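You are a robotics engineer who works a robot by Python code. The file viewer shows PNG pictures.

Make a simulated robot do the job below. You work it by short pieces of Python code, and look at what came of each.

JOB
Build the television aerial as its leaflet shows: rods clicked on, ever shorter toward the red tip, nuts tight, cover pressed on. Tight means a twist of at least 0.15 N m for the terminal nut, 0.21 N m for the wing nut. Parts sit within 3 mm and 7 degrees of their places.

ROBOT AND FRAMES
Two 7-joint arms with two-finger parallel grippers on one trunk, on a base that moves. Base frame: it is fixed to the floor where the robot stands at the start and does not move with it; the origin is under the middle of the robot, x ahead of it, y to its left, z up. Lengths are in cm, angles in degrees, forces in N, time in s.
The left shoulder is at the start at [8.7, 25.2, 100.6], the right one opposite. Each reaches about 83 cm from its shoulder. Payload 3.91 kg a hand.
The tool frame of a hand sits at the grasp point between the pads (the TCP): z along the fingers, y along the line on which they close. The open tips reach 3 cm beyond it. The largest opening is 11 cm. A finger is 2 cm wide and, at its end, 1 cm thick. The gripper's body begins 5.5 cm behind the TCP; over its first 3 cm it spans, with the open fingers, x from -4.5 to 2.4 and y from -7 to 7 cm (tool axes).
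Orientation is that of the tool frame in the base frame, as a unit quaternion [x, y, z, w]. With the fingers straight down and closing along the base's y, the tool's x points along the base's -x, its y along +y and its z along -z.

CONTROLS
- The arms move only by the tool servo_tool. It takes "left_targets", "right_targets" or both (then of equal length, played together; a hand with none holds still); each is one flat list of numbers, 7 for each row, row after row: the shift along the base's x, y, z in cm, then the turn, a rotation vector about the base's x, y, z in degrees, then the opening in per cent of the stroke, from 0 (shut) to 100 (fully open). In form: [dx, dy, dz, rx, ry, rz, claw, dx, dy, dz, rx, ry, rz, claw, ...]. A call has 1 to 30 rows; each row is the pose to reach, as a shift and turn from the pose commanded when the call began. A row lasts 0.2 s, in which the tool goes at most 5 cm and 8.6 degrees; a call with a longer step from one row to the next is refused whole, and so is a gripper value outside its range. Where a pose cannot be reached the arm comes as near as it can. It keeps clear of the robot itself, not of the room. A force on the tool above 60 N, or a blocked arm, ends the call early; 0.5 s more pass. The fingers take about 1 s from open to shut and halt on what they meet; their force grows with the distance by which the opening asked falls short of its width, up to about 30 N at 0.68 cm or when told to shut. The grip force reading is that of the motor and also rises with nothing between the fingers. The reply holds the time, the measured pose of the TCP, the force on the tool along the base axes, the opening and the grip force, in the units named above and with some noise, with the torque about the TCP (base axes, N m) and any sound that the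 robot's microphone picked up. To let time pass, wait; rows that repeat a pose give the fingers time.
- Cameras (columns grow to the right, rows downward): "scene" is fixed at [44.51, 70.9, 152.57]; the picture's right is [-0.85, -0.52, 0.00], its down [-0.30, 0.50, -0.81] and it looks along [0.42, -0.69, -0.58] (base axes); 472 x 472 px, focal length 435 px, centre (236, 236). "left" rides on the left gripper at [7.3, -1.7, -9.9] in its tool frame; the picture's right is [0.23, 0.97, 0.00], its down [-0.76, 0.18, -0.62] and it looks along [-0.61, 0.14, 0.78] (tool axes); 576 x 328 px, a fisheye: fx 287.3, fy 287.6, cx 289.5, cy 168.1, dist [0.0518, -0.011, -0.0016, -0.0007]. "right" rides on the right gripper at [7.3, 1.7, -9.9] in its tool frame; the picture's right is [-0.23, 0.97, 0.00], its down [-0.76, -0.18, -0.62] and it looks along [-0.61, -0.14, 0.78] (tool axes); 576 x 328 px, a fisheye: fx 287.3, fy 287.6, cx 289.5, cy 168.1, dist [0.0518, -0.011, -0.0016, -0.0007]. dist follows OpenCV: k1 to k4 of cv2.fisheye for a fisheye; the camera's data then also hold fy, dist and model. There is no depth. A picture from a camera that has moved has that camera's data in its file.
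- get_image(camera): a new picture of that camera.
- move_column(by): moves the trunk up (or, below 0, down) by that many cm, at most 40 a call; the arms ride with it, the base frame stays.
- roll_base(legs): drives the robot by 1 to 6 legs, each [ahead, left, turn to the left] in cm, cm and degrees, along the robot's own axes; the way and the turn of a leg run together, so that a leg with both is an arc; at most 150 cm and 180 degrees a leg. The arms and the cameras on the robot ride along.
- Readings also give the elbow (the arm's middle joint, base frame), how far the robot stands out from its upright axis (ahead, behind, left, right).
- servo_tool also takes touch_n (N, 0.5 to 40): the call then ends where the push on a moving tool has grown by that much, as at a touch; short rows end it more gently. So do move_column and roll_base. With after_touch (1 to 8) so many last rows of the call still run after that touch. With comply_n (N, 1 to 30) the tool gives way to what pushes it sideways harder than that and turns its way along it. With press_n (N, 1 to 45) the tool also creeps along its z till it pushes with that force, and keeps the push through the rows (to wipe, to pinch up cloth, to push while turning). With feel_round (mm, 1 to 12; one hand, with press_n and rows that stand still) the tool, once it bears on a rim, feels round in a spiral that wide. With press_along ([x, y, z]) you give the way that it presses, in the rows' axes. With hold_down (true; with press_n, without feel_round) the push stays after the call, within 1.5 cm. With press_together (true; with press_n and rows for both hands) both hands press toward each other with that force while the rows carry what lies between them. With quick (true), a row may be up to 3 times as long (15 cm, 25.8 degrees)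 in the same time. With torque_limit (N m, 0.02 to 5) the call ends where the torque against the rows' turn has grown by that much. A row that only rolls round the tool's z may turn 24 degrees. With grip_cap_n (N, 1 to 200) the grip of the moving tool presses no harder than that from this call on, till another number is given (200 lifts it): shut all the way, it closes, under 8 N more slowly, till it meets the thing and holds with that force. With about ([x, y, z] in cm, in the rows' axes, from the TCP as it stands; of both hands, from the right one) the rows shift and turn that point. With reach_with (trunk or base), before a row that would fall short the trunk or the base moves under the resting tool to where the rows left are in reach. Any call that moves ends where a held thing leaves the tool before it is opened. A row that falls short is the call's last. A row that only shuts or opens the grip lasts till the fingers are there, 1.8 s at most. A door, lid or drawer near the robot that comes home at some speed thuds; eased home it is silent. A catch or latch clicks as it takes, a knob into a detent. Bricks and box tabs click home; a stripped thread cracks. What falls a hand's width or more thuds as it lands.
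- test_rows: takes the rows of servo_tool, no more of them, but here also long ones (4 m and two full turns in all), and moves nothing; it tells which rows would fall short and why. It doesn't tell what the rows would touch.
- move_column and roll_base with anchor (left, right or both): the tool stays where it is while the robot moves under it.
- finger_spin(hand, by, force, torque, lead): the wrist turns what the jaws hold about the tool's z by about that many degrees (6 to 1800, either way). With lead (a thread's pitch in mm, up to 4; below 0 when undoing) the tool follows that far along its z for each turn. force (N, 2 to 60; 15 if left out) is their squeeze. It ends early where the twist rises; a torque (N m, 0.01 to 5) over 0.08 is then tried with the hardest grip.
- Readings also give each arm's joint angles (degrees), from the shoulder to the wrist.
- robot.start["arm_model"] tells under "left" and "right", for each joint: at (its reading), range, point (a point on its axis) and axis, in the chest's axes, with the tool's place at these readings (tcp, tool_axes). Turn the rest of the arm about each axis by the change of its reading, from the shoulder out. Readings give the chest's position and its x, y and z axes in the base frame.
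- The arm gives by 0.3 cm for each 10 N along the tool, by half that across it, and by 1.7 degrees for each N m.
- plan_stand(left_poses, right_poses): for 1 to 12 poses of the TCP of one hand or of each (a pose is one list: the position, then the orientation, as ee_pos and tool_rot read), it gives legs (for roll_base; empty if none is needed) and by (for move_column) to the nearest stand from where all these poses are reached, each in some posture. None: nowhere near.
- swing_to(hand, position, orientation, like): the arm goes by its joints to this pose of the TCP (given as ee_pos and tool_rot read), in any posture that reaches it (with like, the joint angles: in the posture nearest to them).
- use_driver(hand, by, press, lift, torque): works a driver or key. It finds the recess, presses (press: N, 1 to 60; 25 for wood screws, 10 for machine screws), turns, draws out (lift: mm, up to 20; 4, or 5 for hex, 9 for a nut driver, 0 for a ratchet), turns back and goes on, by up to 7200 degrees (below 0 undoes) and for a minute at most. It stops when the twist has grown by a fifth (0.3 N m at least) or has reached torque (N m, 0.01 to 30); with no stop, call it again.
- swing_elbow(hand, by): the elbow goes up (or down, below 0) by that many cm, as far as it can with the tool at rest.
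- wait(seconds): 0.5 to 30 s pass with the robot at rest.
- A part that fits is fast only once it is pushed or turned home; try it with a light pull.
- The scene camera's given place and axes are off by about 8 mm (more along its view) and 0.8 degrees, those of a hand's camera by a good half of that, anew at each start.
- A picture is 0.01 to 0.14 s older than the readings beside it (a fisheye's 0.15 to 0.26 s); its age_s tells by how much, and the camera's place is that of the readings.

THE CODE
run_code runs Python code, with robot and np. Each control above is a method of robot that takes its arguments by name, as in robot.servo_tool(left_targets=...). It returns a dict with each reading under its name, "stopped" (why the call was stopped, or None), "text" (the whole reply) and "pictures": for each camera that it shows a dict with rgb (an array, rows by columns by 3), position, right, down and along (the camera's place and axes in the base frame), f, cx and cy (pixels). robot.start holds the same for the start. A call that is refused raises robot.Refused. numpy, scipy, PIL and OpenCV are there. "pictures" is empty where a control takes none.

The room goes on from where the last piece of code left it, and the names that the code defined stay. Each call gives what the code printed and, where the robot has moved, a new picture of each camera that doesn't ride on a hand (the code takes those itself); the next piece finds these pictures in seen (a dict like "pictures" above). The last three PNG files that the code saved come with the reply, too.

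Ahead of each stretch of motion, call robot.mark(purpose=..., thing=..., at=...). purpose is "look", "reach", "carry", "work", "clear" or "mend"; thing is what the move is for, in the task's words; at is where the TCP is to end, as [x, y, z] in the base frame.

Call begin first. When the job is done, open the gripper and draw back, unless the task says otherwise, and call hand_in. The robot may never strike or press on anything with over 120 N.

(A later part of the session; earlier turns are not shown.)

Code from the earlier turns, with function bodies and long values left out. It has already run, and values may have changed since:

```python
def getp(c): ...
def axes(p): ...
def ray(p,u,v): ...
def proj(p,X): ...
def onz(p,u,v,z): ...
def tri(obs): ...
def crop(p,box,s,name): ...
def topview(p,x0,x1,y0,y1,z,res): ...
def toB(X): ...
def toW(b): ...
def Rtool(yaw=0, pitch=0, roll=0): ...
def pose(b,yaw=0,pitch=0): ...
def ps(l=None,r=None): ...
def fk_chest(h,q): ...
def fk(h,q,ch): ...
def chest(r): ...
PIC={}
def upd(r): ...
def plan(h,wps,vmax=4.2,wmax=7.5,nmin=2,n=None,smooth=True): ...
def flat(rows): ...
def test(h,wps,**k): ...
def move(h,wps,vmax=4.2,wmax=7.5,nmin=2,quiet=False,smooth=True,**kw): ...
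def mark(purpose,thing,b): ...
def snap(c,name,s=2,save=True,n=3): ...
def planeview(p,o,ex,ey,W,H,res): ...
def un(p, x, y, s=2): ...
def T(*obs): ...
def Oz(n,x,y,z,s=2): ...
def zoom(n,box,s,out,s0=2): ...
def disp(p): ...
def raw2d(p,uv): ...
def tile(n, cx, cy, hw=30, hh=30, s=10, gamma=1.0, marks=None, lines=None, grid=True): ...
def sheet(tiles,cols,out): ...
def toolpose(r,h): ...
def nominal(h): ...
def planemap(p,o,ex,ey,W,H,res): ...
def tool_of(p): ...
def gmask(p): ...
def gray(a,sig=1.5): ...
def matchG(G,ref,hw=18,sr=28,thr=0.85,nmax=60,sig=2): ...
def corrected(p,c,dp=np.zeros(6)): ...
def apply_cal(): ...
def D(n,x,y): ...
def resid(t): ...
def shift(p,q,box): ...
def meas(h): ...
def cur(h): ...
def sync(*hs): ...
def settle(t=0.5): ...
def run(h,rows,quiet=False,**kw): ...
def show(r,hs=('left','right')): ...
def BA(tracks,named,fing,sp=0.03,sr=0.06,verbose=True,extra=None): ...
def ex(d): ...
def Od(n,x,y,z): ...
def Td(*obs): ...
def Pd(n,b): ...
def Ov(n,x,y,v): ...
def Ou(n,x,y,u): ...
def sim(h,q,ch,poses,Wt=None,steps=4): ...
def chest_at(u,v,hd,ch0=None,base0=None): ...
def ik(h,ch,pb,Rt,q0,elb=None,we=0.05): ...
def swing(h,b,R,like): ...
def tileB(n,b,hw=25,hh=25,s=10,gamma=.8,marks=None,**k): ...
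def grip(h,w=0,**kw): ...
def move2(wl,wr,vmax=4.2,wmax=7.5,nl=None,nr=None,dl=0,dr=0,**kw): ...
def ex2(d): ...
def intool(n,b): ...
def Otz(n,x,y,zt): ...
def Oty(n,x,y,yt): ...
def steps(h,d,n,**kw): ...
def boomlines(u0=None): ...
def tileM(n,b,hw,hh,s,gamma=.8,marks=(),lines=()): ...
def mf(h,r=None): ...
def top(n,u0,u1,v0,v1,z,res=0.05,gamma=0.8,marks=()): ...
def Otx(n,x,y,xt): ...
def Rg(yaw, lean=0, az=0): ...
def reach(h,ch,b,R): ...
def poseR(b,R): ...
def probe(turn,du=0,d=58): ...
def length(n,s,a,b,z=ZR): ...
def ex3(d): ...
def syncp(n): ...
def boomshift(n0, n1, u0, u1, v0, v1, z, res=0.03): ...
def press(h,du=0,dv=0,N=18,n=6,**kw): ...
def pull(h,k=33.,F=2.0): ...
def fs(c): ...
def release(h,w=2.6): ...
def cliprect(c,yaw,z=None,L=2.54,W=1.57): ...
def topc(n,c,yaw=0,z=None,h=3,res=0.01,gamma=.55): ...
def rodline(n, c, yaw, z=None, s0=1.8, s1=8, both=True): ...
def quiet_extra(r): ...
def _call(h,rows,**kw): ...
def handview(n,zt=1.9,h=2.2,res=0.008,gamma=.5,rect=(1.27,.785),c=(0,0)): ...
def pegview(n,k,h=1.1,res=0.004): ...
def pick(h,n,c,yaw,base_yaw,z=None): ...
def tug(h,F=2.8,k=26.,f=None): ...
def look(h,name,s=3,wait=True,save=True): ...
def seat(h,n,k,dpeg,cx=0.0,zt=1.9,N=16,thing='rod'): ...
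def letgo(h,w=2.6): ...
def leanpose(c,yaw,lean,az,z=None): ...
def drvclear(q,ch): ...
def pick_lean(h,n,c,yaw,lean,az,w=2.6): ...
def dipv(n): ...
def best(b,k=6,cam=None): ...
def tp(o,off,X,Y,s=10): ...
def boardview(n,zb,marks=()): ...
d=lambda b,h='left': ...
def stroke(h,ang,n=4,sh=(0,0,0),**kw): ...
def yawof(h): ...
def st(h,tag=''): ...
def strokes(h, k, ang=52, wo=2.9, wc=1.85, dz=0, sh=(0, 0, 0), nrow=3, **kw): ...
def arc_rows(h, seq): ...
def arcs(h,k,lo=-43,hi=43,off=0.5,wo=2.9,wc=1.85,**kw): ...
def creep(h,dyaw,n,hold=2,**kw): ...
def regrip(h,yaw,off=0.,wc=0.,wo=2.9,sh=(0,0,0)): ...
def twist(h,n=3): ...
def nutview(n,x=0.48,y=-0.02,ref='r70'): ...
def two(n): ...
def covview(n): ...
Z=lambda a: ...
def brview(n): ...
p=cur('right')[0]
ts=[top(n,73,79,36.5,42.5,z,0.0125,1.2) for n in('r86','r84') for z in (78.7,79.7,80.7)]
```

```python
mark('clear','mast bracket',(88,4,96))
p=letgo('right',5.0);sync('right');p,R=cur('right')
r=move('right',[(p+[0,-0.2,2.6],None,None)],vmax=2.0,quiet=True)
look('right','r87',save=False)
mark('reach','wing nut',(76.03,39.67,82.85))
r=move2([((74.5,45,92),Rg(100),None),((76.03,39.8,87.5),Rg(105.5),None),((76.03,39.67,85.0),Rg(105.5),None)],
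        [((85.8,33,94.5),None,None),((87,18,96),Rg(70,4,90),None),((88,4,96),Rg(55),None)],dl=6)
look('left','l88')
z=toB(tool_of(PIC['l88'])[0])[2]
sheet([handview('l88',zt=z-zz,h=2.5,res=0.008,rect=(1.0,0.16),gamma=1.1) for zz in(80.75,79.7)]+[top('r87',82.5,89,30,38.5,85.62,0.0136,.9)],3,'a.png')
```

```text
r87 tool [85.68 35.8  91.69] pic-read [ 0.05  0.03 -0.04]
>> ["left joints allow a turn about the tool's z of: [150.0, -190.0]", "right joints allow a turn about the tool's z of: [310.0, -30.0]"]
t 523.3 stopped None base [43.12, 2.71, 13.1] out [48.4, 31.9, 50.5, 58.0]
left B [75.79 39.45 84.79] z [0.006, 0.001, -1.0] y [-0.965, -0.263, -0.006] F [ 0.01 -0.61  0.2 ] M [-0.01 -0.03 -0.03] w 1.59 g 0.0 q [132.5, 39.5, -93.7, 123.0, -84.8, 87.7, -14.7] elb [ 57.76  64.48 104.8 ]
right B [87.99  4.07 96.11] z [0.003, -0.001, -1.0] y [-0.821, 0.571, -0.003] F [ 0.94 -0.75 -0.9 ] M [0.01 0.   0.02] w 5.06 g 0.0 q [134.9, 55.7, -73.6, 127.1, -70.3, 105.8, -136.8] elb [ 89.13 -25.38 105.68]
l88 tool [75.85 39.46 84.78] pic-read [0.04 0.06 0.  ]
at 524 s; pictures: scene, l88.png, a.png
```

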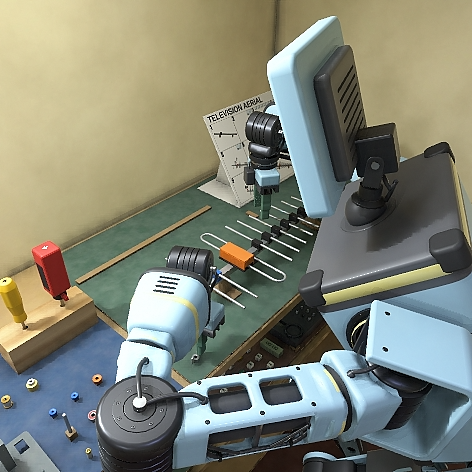

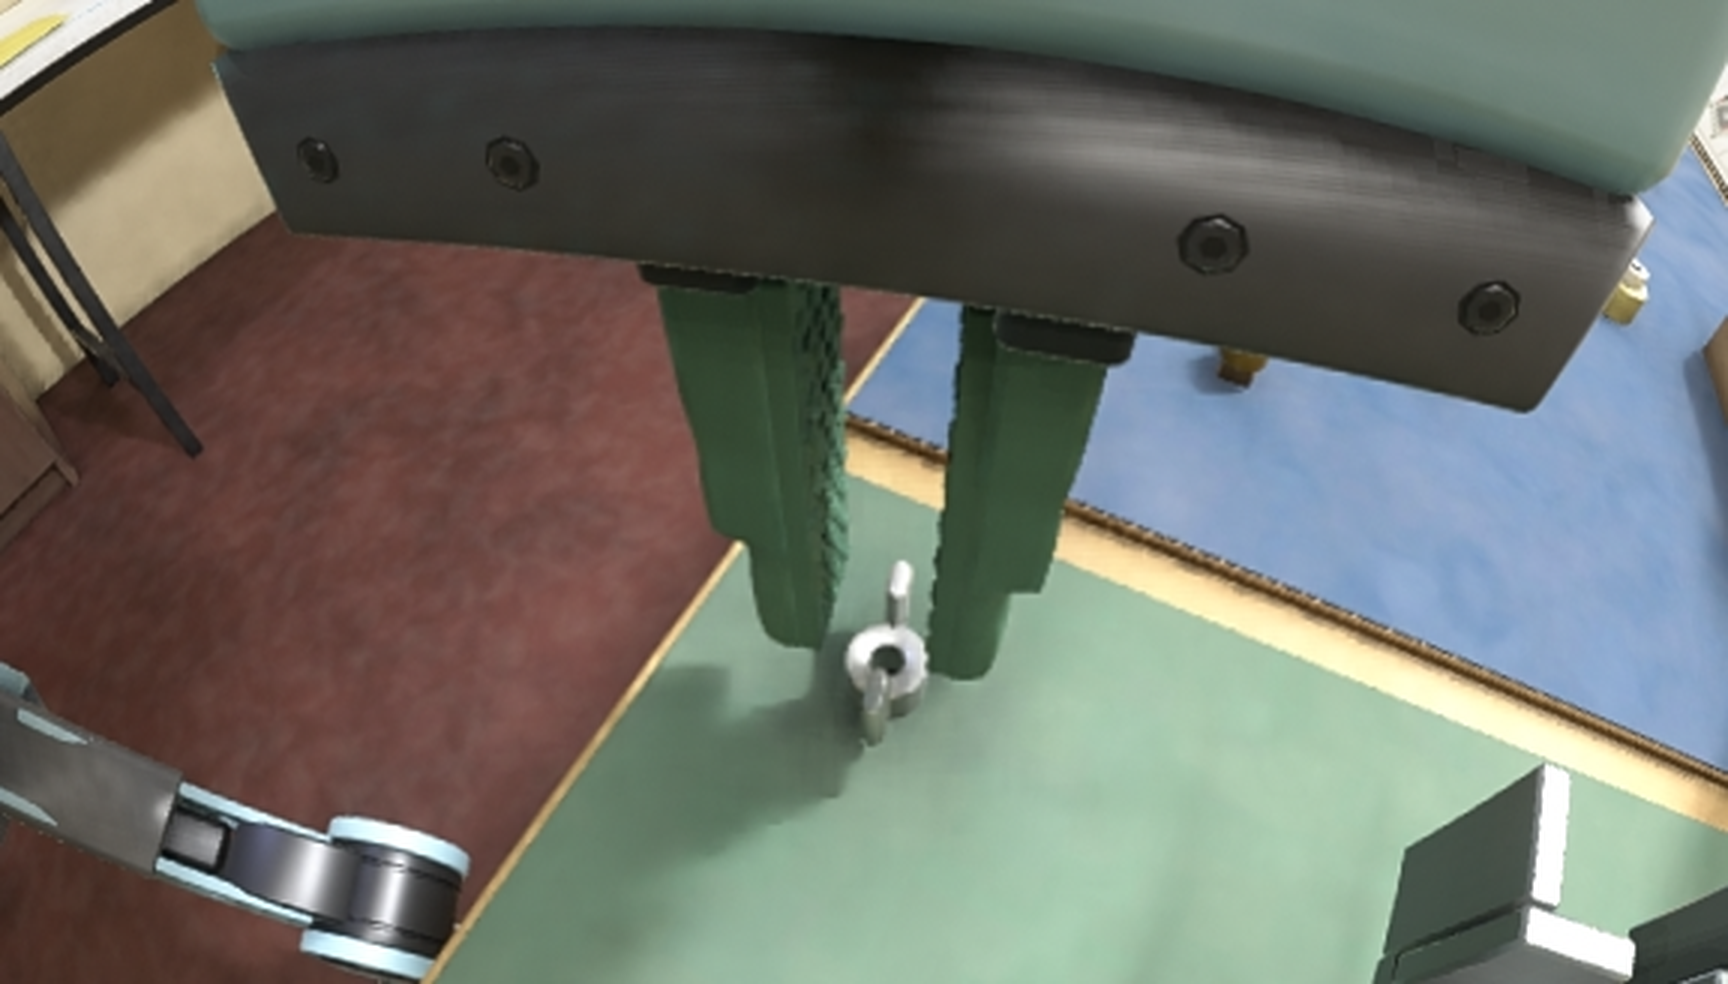

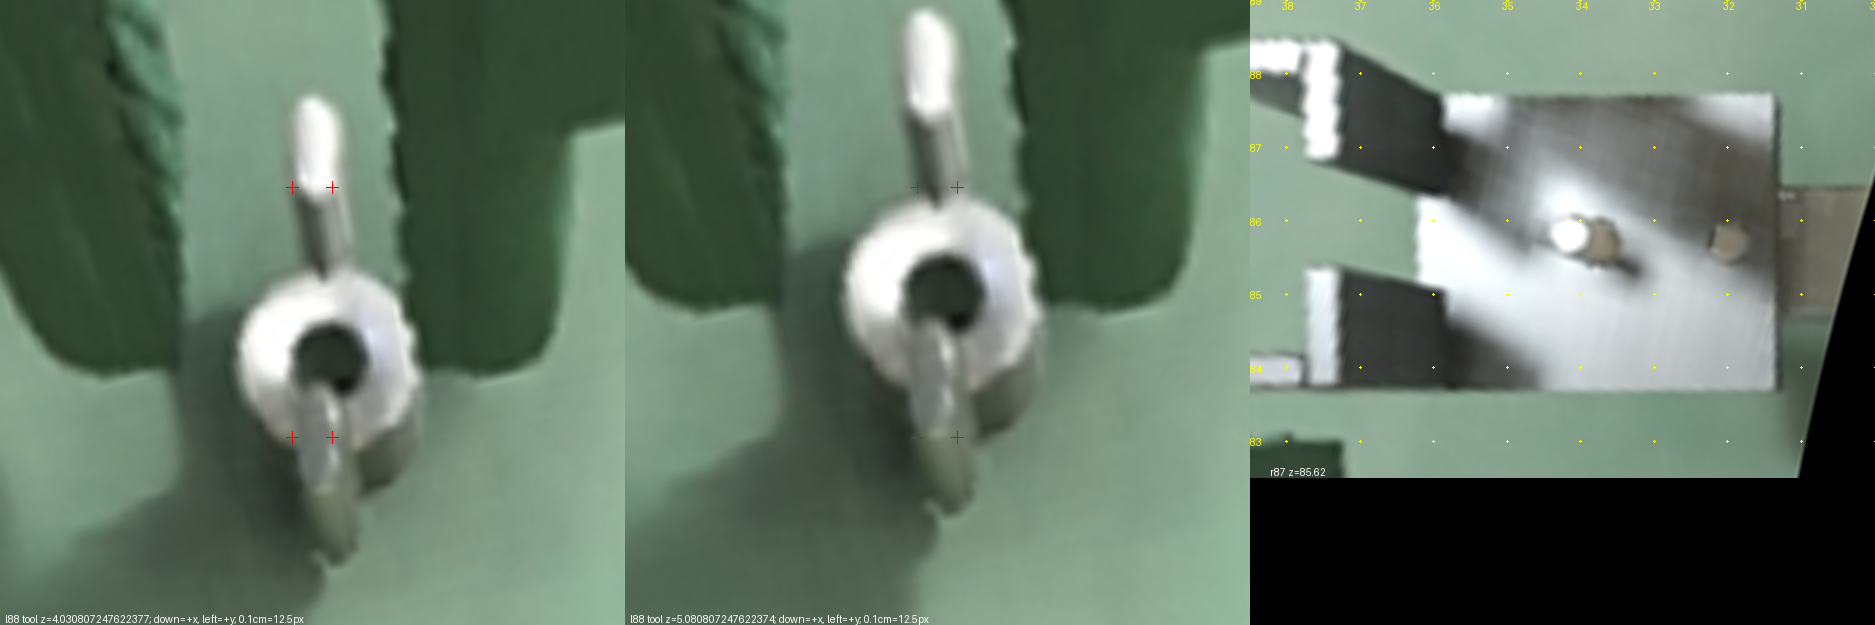

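```python
p=cur('left')[0]
r=move('left',[(p+[-0.06,0.08,-2.0],None,1.3)],vmax=0.9,touch_n=3)
look('left','l89',save=False)
z=toB(tool_of(PIC['l89'])[0])[2]
sheet([handview('l89',zt=z-zz,h=2.5,res=0.007,rect=(1.0,0.16),gamma=1.0) for zz in(80.75,79.7)],2,'a.png')
```

```text
t 525.0 stopped None base [43.12, 2.7, 13.1] out [48.6, 31.9, 50.5, 58.0]
left B [76.05 39.7  82.97] z [0.006, 0.001, -1.0] y [-0.965, -0.263, -0.006] F [-0.47  0.93  1.  ] M [ 0.02 -0.03  0.01] w 1.39 g 0.2 q [130.4, 39.4, -95.0, 122.8, -87.6, 86.3, -14.9] elb [ 57.83  64.52 103.73]
l89 tool [76.1  39.67 82.89] pic-read [ 0.11 -0.07 -0.19]
at 525 s; pictures: scene, a.png
```

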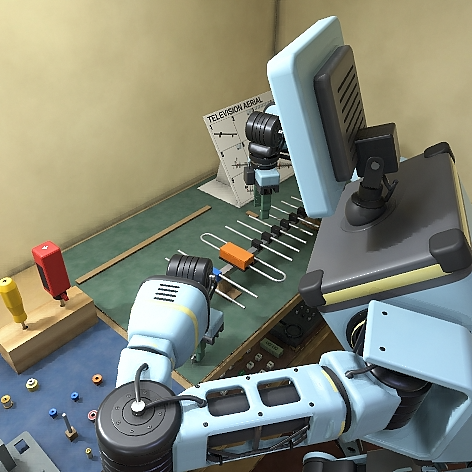

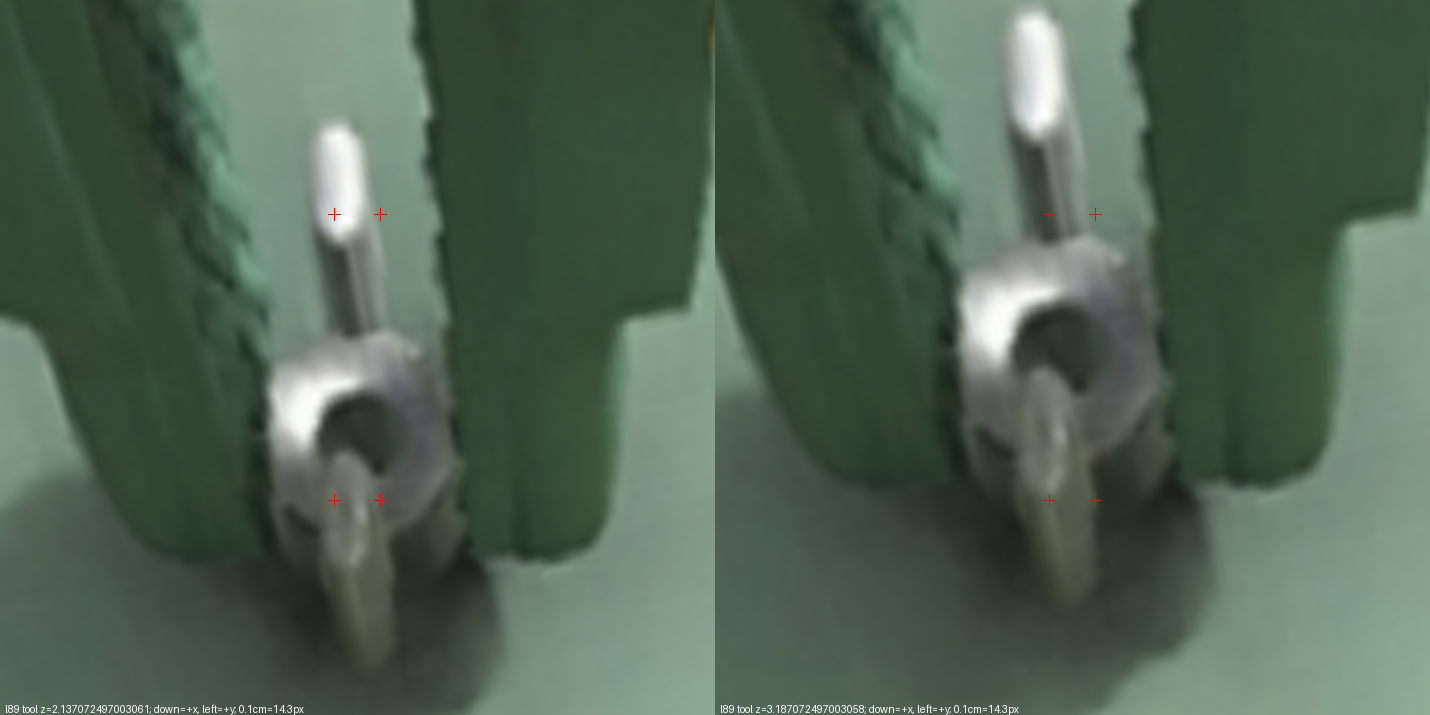

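```python
r=run('left',[d([-0.08,0.07,-0.03]),d([-0.08,0.07,-0.03])],quiet=True)
r=grip('left');show(r,('left',))
look('left','l90',save=True)
z=toB(tool_of(PIC['l90'])[0])[2]
sheet([handview('l90',zt=z-zz,h=2.5,res=0.007,rect=(1.0,0.16),gamma=1.0) for zz in(80.75,79.7)],2,'a.png')
```

```text
t 526.6 stopped None base [43.12, 2.7, 13.1] out [48.5, 31.9, 50.7, 58.0]
left B [75.94 39.74 82.86] z [0.006, 0.001, -1.0] y [-0.965, -0.263, -0.006] F [ 0.45 -0.23 -0.6 ] M [ 0.04 -0.02  0.04] w 0.33 g 29.9 q [130.4, 39.8, -94.9, 123.1, -87.7, 86.4, -14.9] elb [ 57.72  64.48 103.6 ]
l90 tool [75.88 39.75 82.86] pic-read [-0.1   0.02  0.03]
at 527 s; pictures: scene, l90.png, a.png
```

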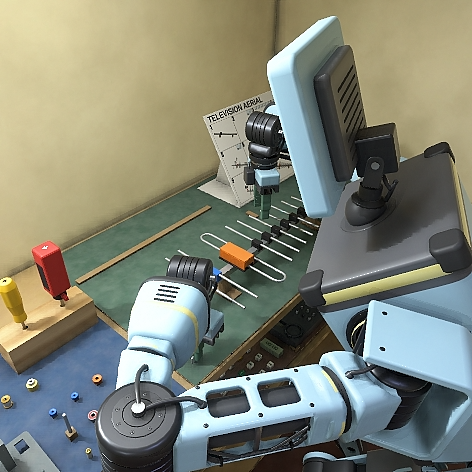

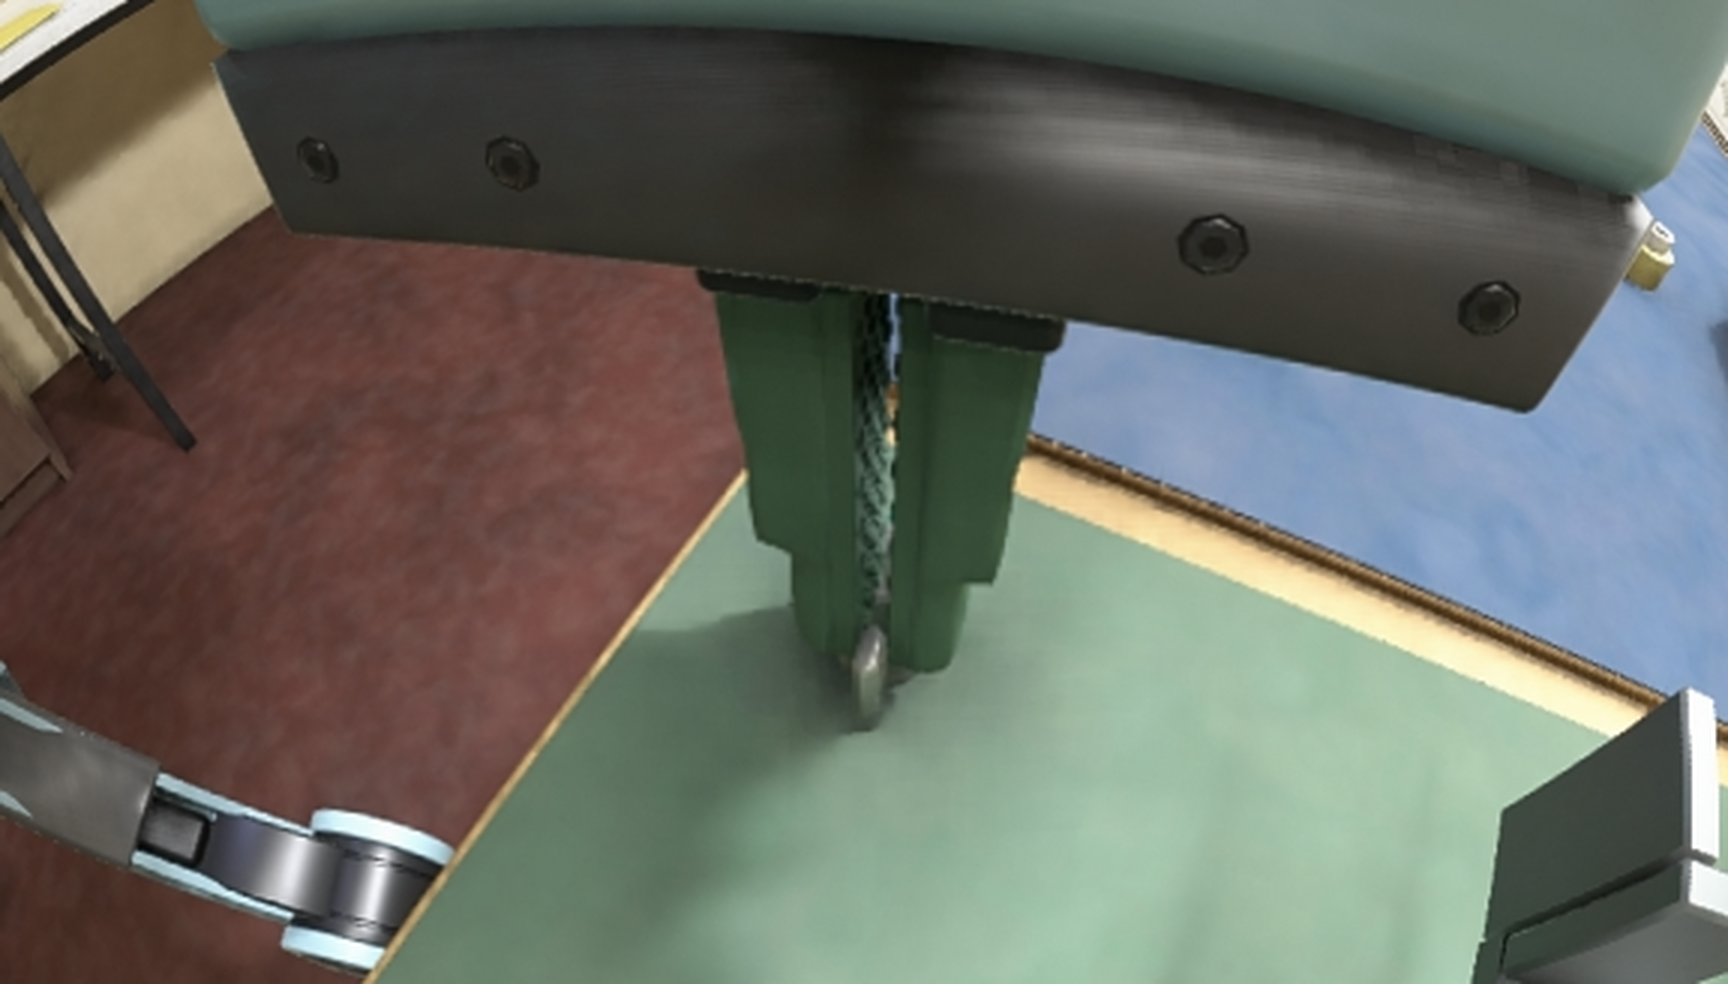

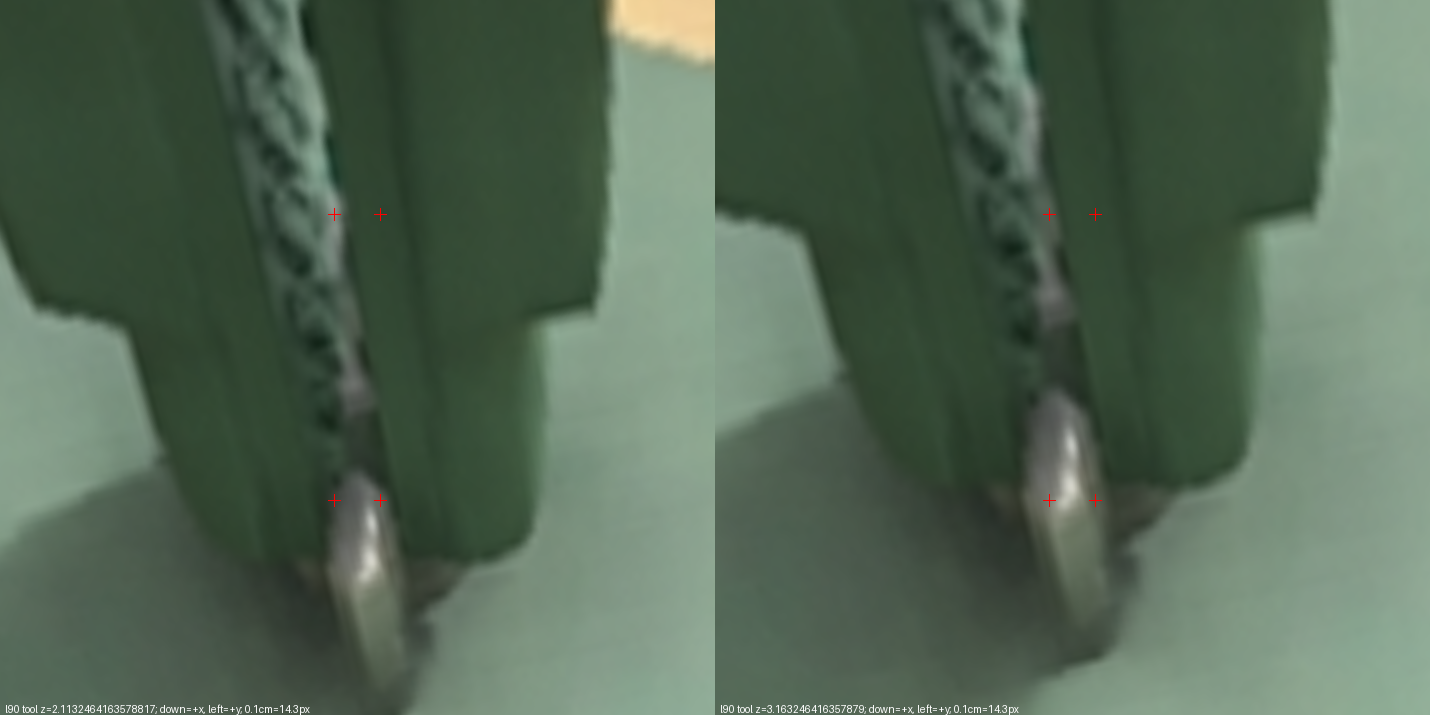

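```python
mark('carry','wing nut',(85.63,33.75,90.2))
p=cur('left')[0]
r=move('left',[(p+[0,0,4],None,None),((77.5,38,92),None,None),((82.5,34.6,93.8),None,None),((85.63,33.78,93.0),None,None),((85.63,33.78,91.7),None,None)],vmax=3.2)
look('left','l91')
def wview(n):
    e,R=tool_of(PIC[n]);h=toB(e+R@[0.04,0,4.2]);print('hub bottom',h)
    sheet([top(m,82.5,89,30,38.5,85.62,0.01,.9,marks=[h[:2]]) for m in('r87',n)],2,'a.png')
wview('l91')
```

```text
t 529.3 stopped None base [43.12, 2.7, 13.1] out [55.1, 31.9, 39.9, 58.0]
left B [85.75 33.78 91.49] z [0.006, 0.001, -1.0] y [-0.965, -0.263, -0.006] F [ 0.26  0.25 -0.4 ] M [-0.   -0.03  0.  ] w 0.33 g 30.1 q [138.3, 20.6, -90.7, 98.3, -77.4, 92.0, -20.2] elb [ 65.37  57.03 109.  ]
l91 tool [85.67 33.75 91.52] pic-read [-0.13 -0.05  0.  ]
hub bottom [85.7  33.72 87.32]
at 530 s; pictures: scene, l91.png, a.png
```

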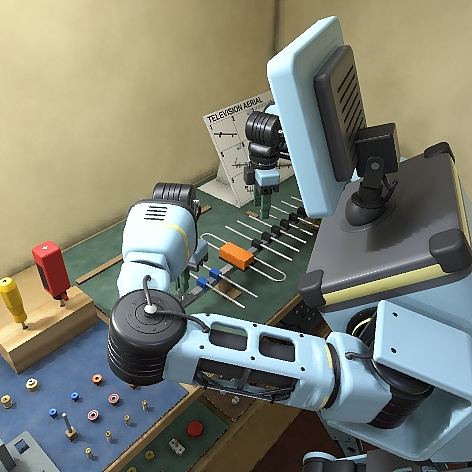

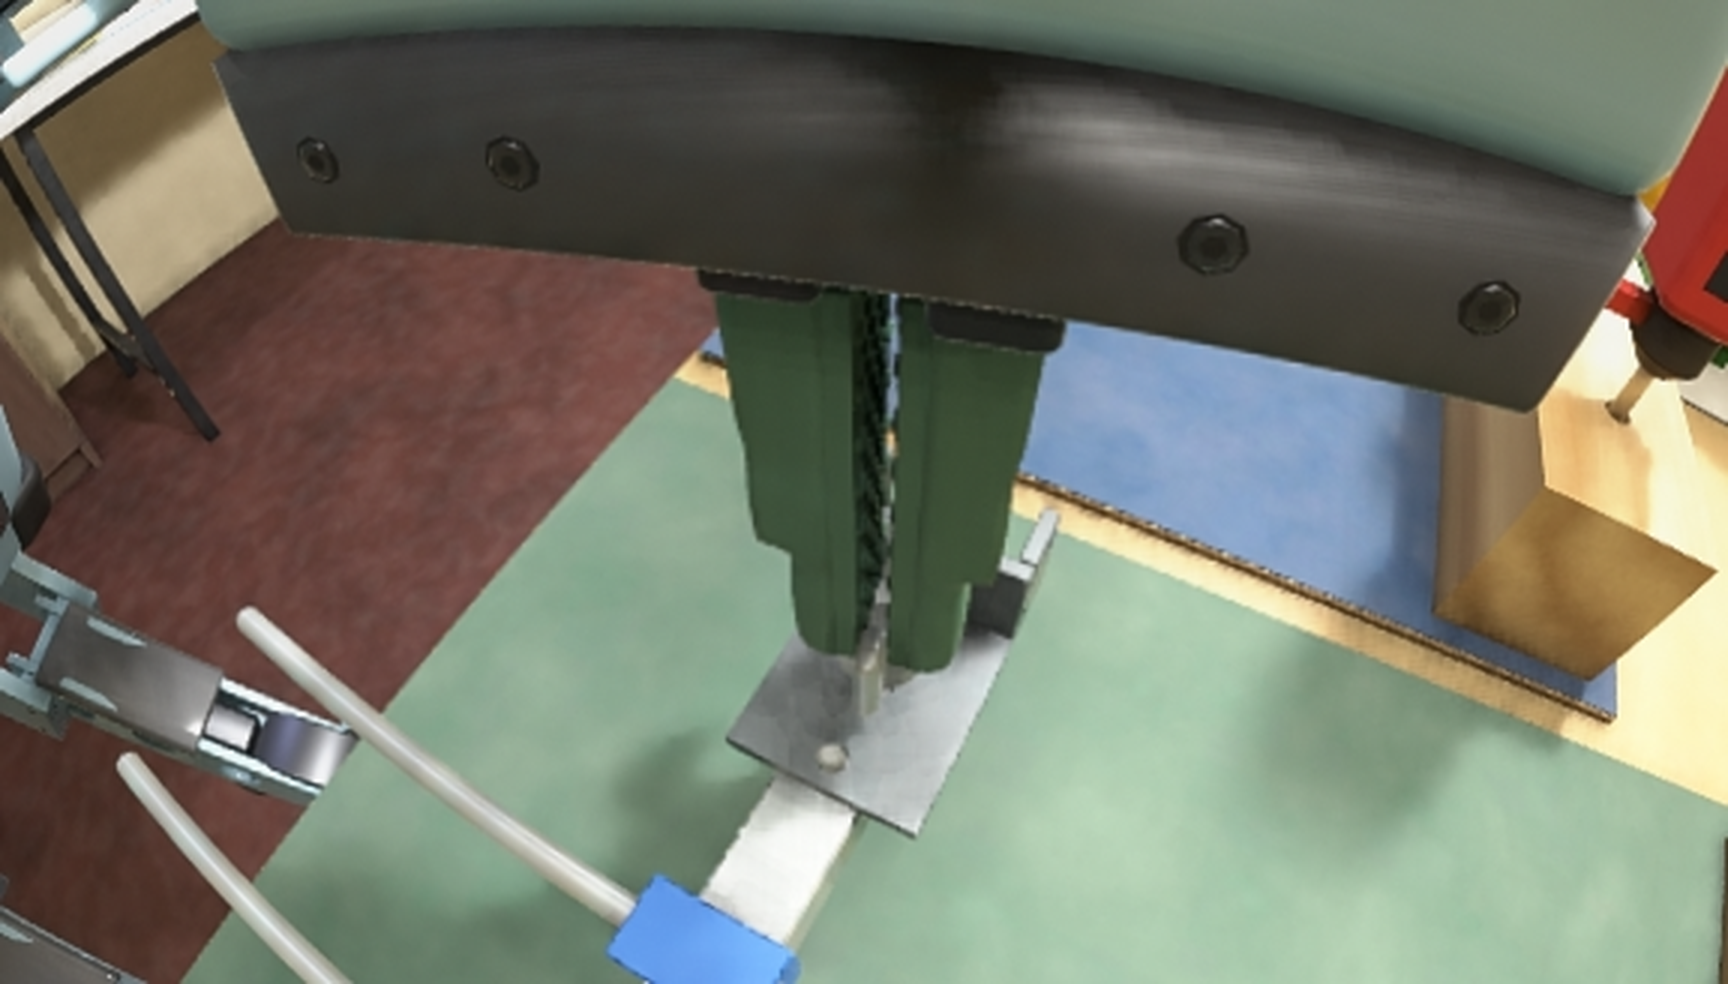

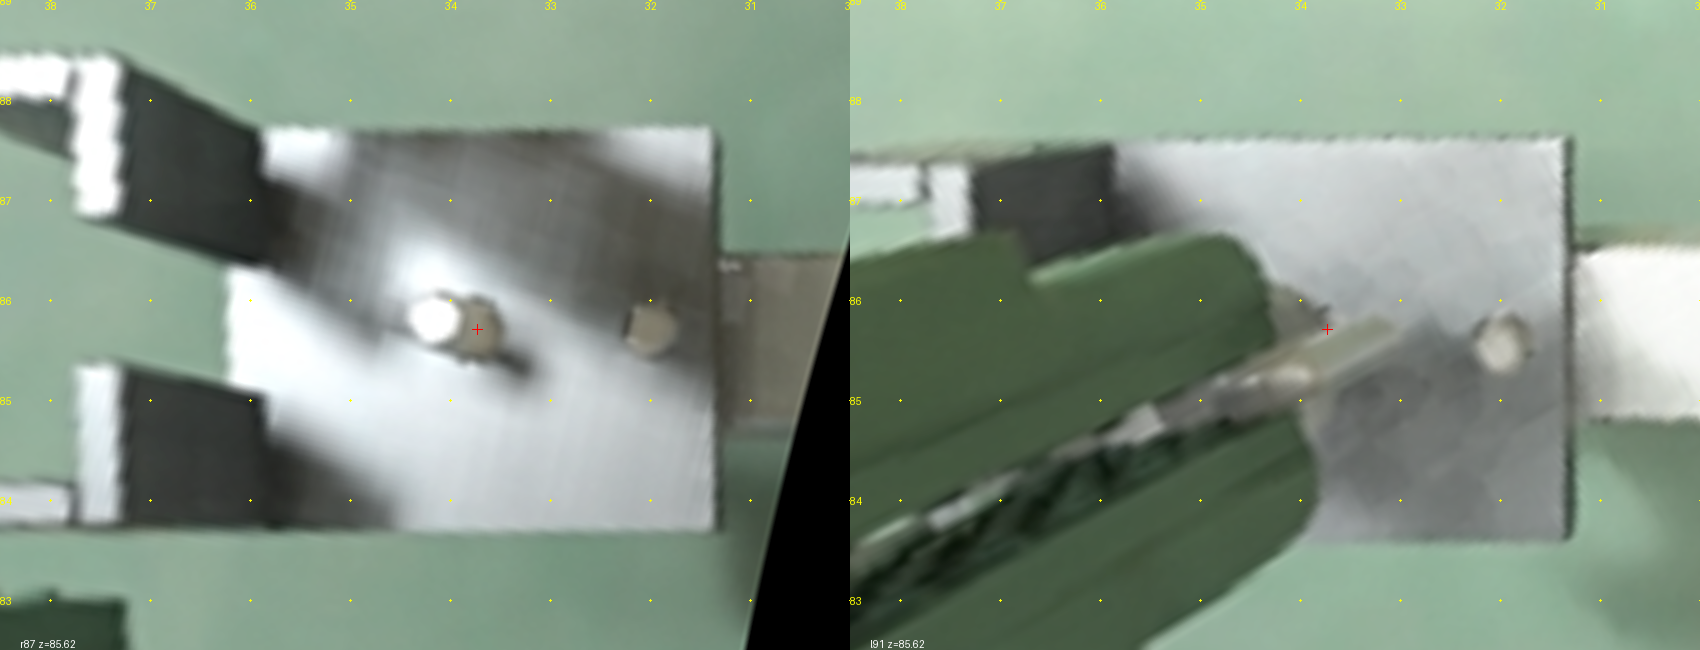

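```python
rows=[d([-0.07,0.03,-0.2])]+[d([-0.07,0.03,-z]) for z in np.r_[0.38:1.8:0.17]]
r=run('left',rows,touch_n=2.5)
look('left','l92',save=False);print(mf('left'));wview('l92')
```

```text
>> ["stopped in row 9 (left hand): the force on the tool changed by as much as was asked; the commanded pose now lies on the row's line, as far along as the tool got"]
t 532.0 stopped stopped in row 9 (left hand): the force on the tool changed by as much as was asked; the commanded pose now lies on the row's line, as far along as the tool got base [43.12, 2.7, 13.1] out [55.0, 31.9, 40.0, 58.0]
left B [85.61 33.75 90.47] z [0.006, 0.001, -1.0] y [-0.965, -0.263, -0.006] F [-0.7   0.49  0.6 ] M [0. 0. 0.] w 0.33 g 30.0 q [137.4, 20.8, -91.1, 99.1, -78.3, 91.2, -19.7] elb [ 65.76  57.19 107.95]
l92 tool [85.54 33.69 90.48] pic-read [-0.15 -0.12  0.02]
[-0.12  0.01  0.39]
hub bottom [85.57 33.65 86.28]
at 533 s; pictures: scene, a.png
```

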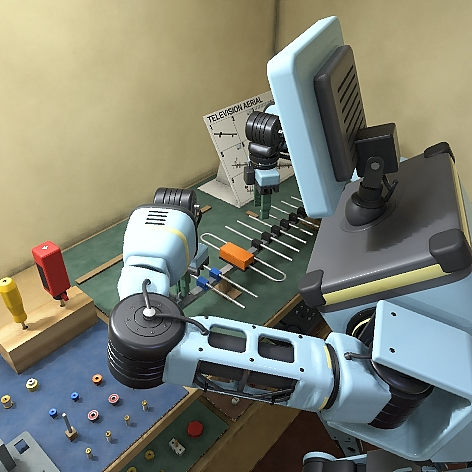

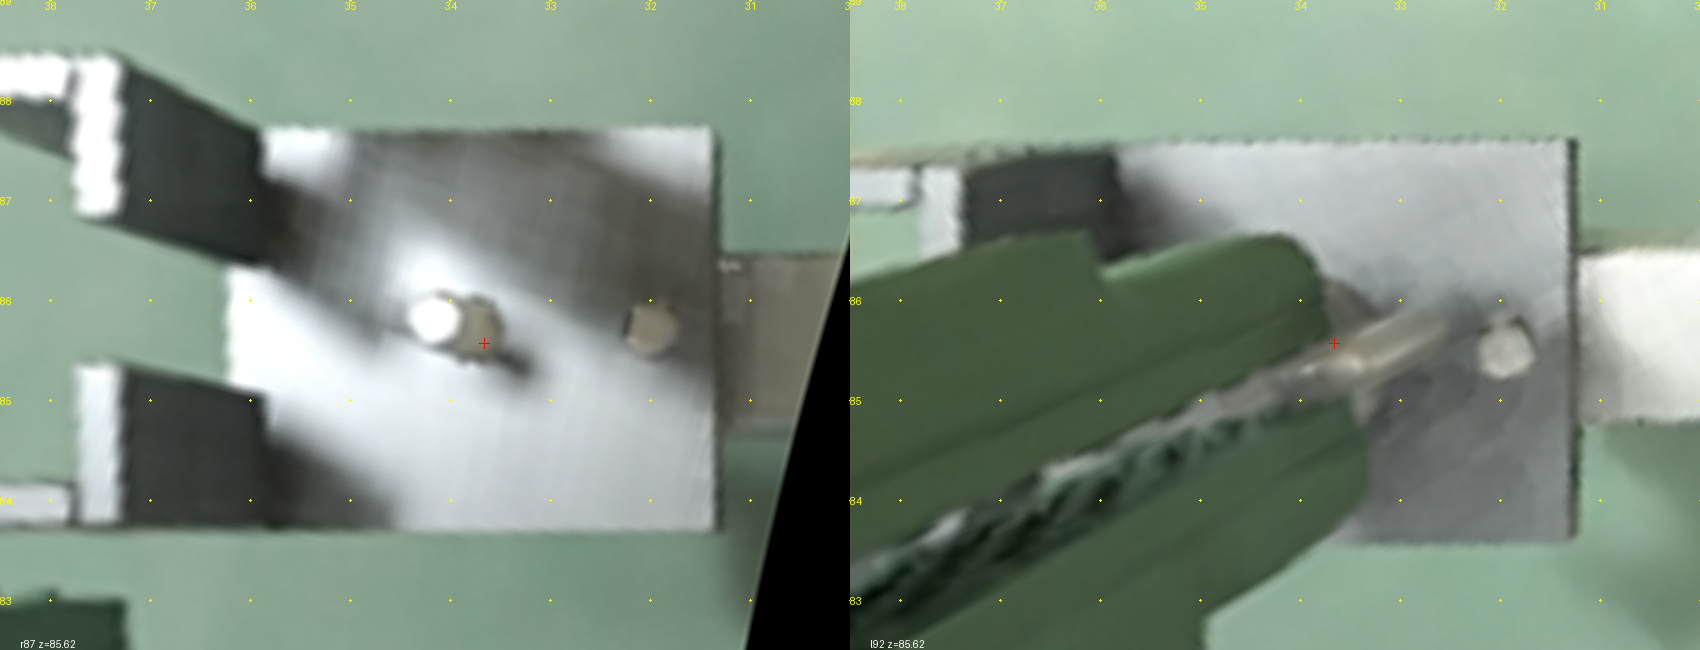

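```python
mark('work','wing nut',(85.6,33.73,90.0))
y0=105.5;rows=[[0,0,0,0,0,0,0]]*2+[[0,0,0,0,0,-y0*(j+1)/6,0] for j in range(6)]
r=run('left',rows,quiet=True,press_n=3,torque_limit=0.14);st('left')
look('left','l93',save=True);print(mf('left'));wview('l93')
```

```text
t 534.6 p [85.61 33.65 90.43] yaw -0.1 F [ 2.38 -3.13  2.9 ] M [0.04 0.03 0.05] w 0.33 g 29.7
l93 tool [85.65 33.63 90.41] pic-read [ 0.09 -0.03 -0.03]
[ 2.61 -2.09  2.94]
hub bottom [85.62 33.6  86.21]
at 535 s; pictures: scene, l93.png, a.png
```

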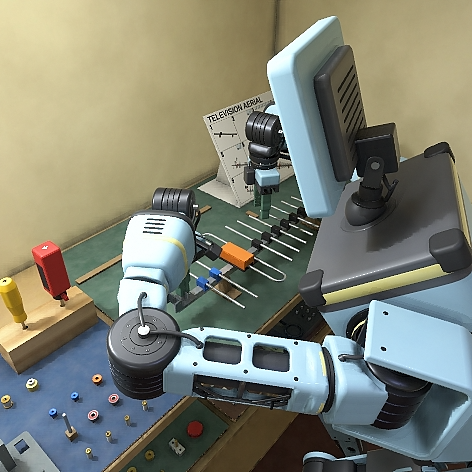

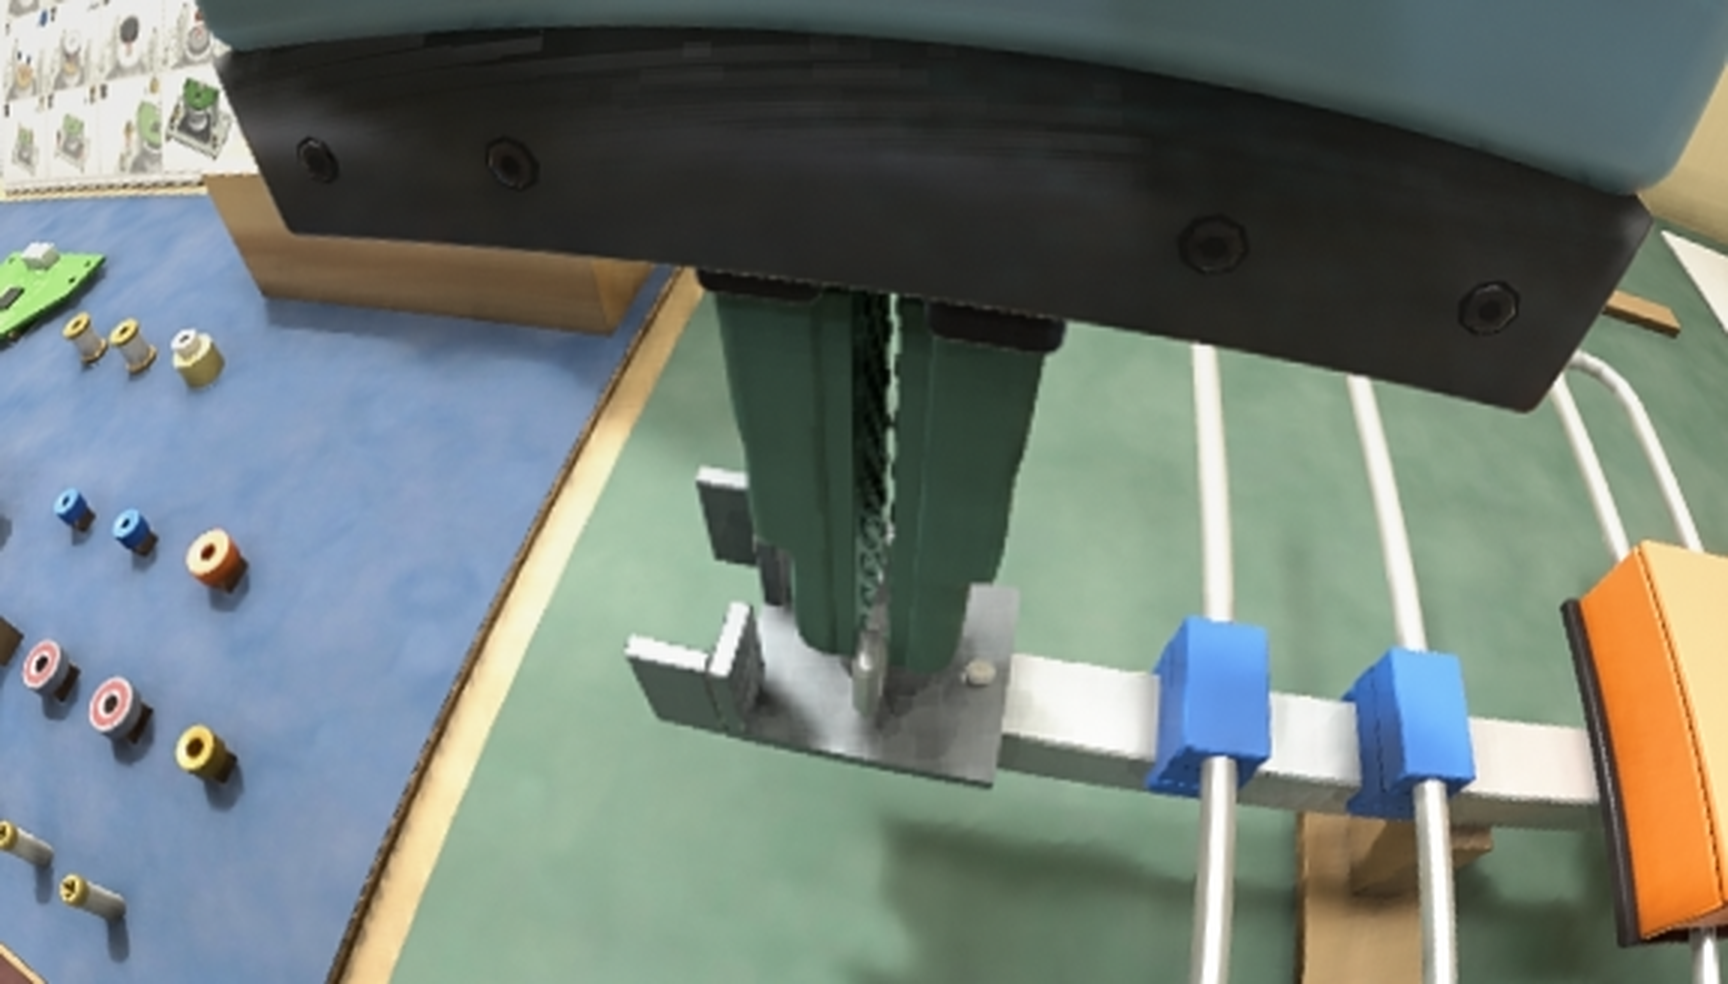

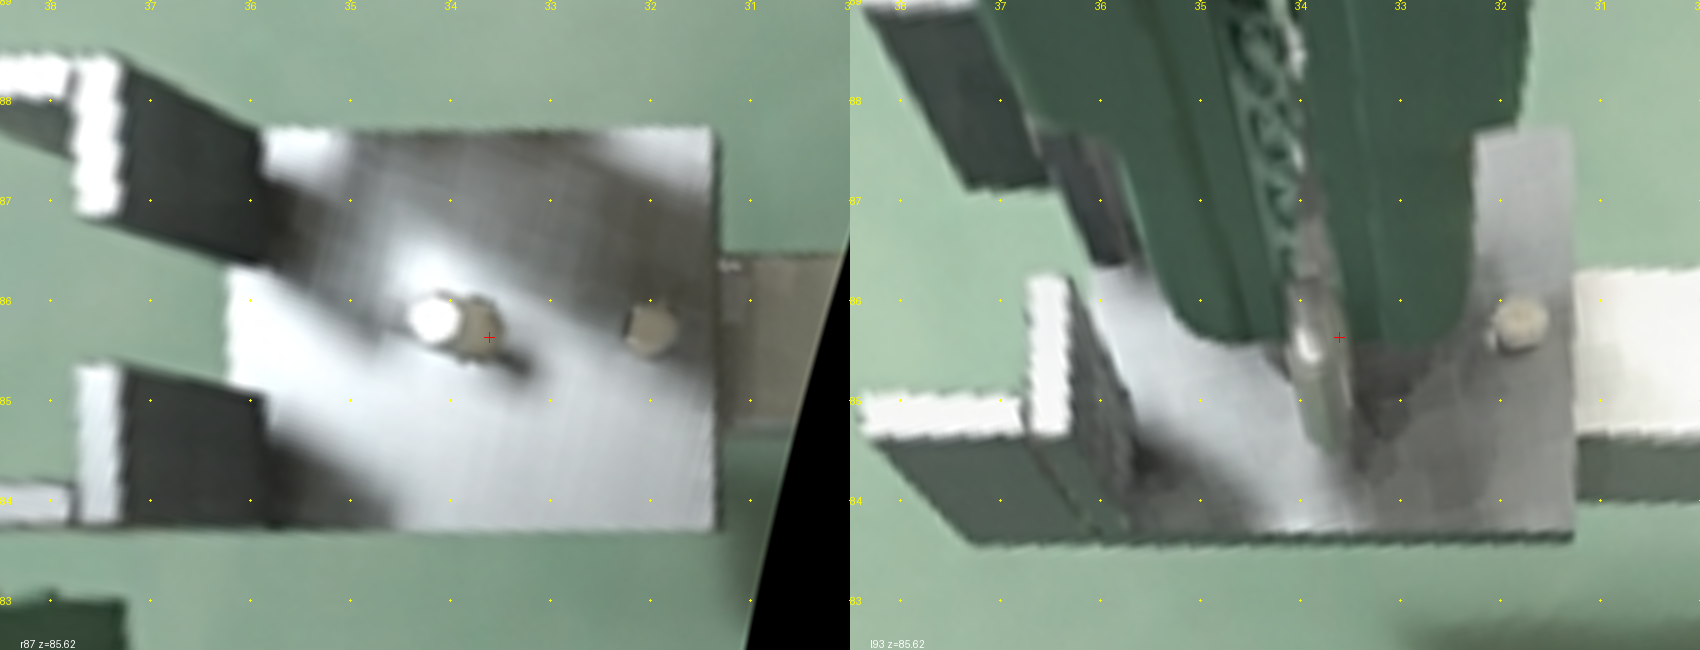

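```python
def wback(sh=(0,0,0),ang=180,wo=1.1,up=1.3):
    o=wo/11*100;s=toW(sh);n=int(np.ceil(ang/23))
    rows=[[0,0,0,0,0,0,o],[s[0]/2,s[1]/2,up*.55,0,0,0,o],[s[0],s[1],up,0,0,0,o]]
    rows+=[[s[0],s[1],up,0,0,ang*(j+1)/n,o] for j in range(n)]
    rows+=[[s[0],s[1],up*.65,0,0,ang,o],[s[0],s[1],up*.25+s[2],0,0,ang,o],[s[0],s[1],s[2],0,0,ang,o]]
    return run('left',rows,quiet=True)
def wcheck(n):
    look('left',n,save=False,wait=True);st('left')
    sheet([handview(n,zt=zt,h=2.5,res=0.007,rect=(1.0,0.16),gamma=.9) for zt in(2.11,3.16)],2,'a.png')
r=wback((0.04,-0.03,0.06));wcheck('l94')
```

```text
l94 tool [85.6  33.62 90.28] pic-read [-0.03 -0.11  0.03]
 t 539.6 p [85.61 33.68 90.27] yaw 179.7 F [ 0.15 -0.28  0.1 ] M [-0.   -0.03  0.  ] w 1.12 g 0.0
at 540 s; pictures: scene, a.png
```

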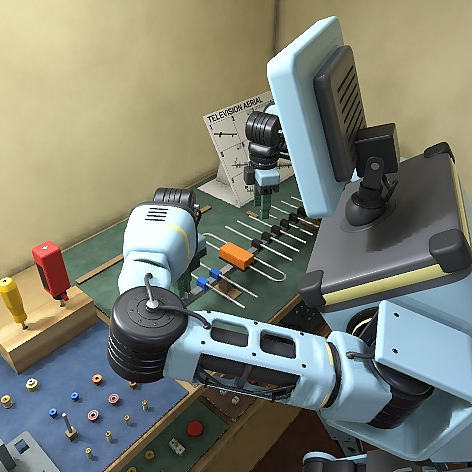

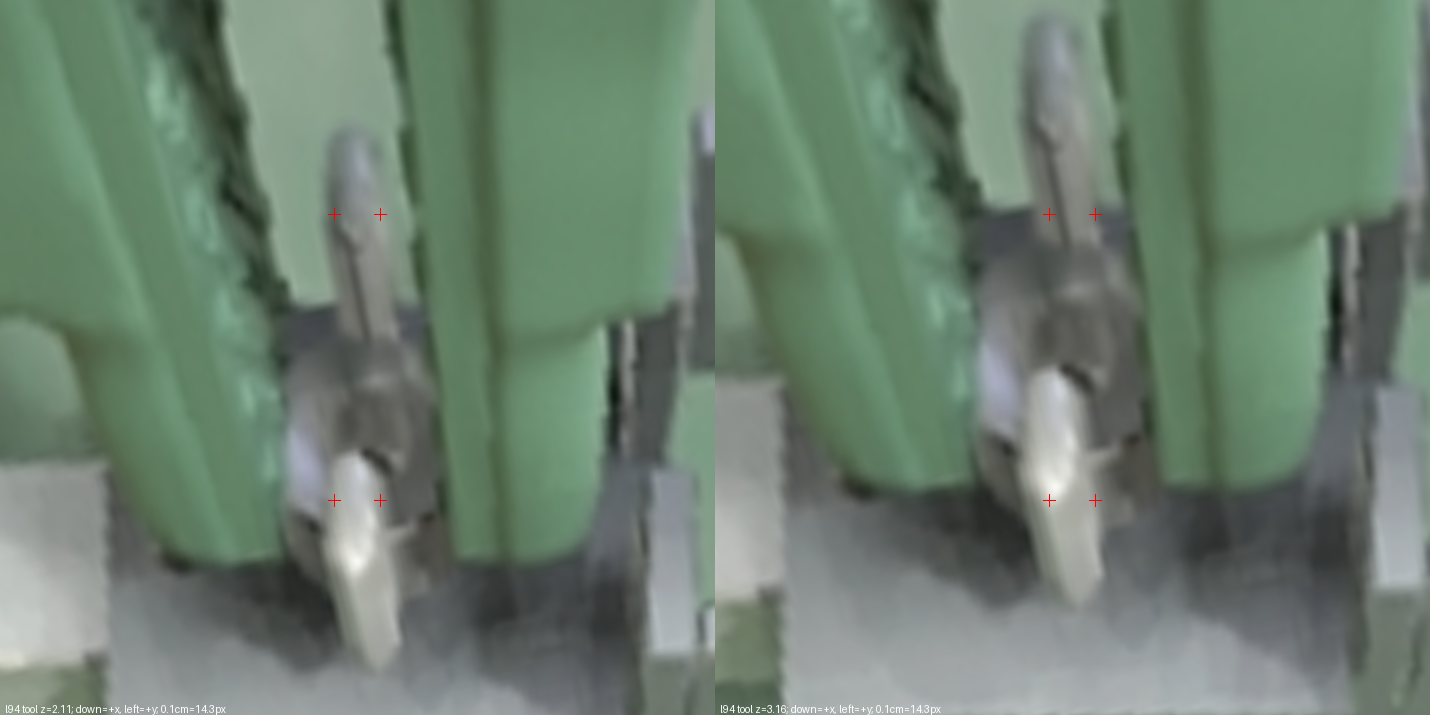

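```python
def wturn(ang=180,lim=0.13,n=8,dz=0.04,close=True):
    rows=([[0,0,0,0,0,0,0]] if close else [])+[[0,0,-dz*(j+1)/n,0,0,-ang*(j+1)/n,0] for j in range(n)]
    r=run('left',rows,quiet=True,torque_limit=lim);st('left');return r
r=wturn()
if not r['stopped']:
    r=wback((0,0,0.04));st('left');r=wturn()
if not r['stopped']:
    r=wback((0,0,0.0));wcheck('l95')
```

```text
t 542.1 p [85.64 33.65 90.2 ] yaw -0.2 F [-2.33 -3.46 -0.6 ] M [-0.02 -0.05  0.  ] w 0.31 g 30.1
 t 545.4 p [85.5  33.54 90.33] yaw 179.8 F [ 0.04  0.92 -0.2 ] M [-0.04  0.01 -0.03] w 1.1 g 0.0
 t 547.9 p [85.42 33.71 90.33] yaw -0.4 F [-2.05 -2.19  0.3 ] M [0.   0.03 0.01] w 0.31 g 29.8
l95 tool [85.5  33.58 90.23] pic-read [-0.03 -0.1  -0.13]
 t 551.8 p [85.52 33.63 90.29] yaw 179.8 F [-0.06 -0.82  0.1 ] M [-0.   -0.04 -0.02] w 1.12 g 0.0
at 552 s; pictures: scene, a.png
```

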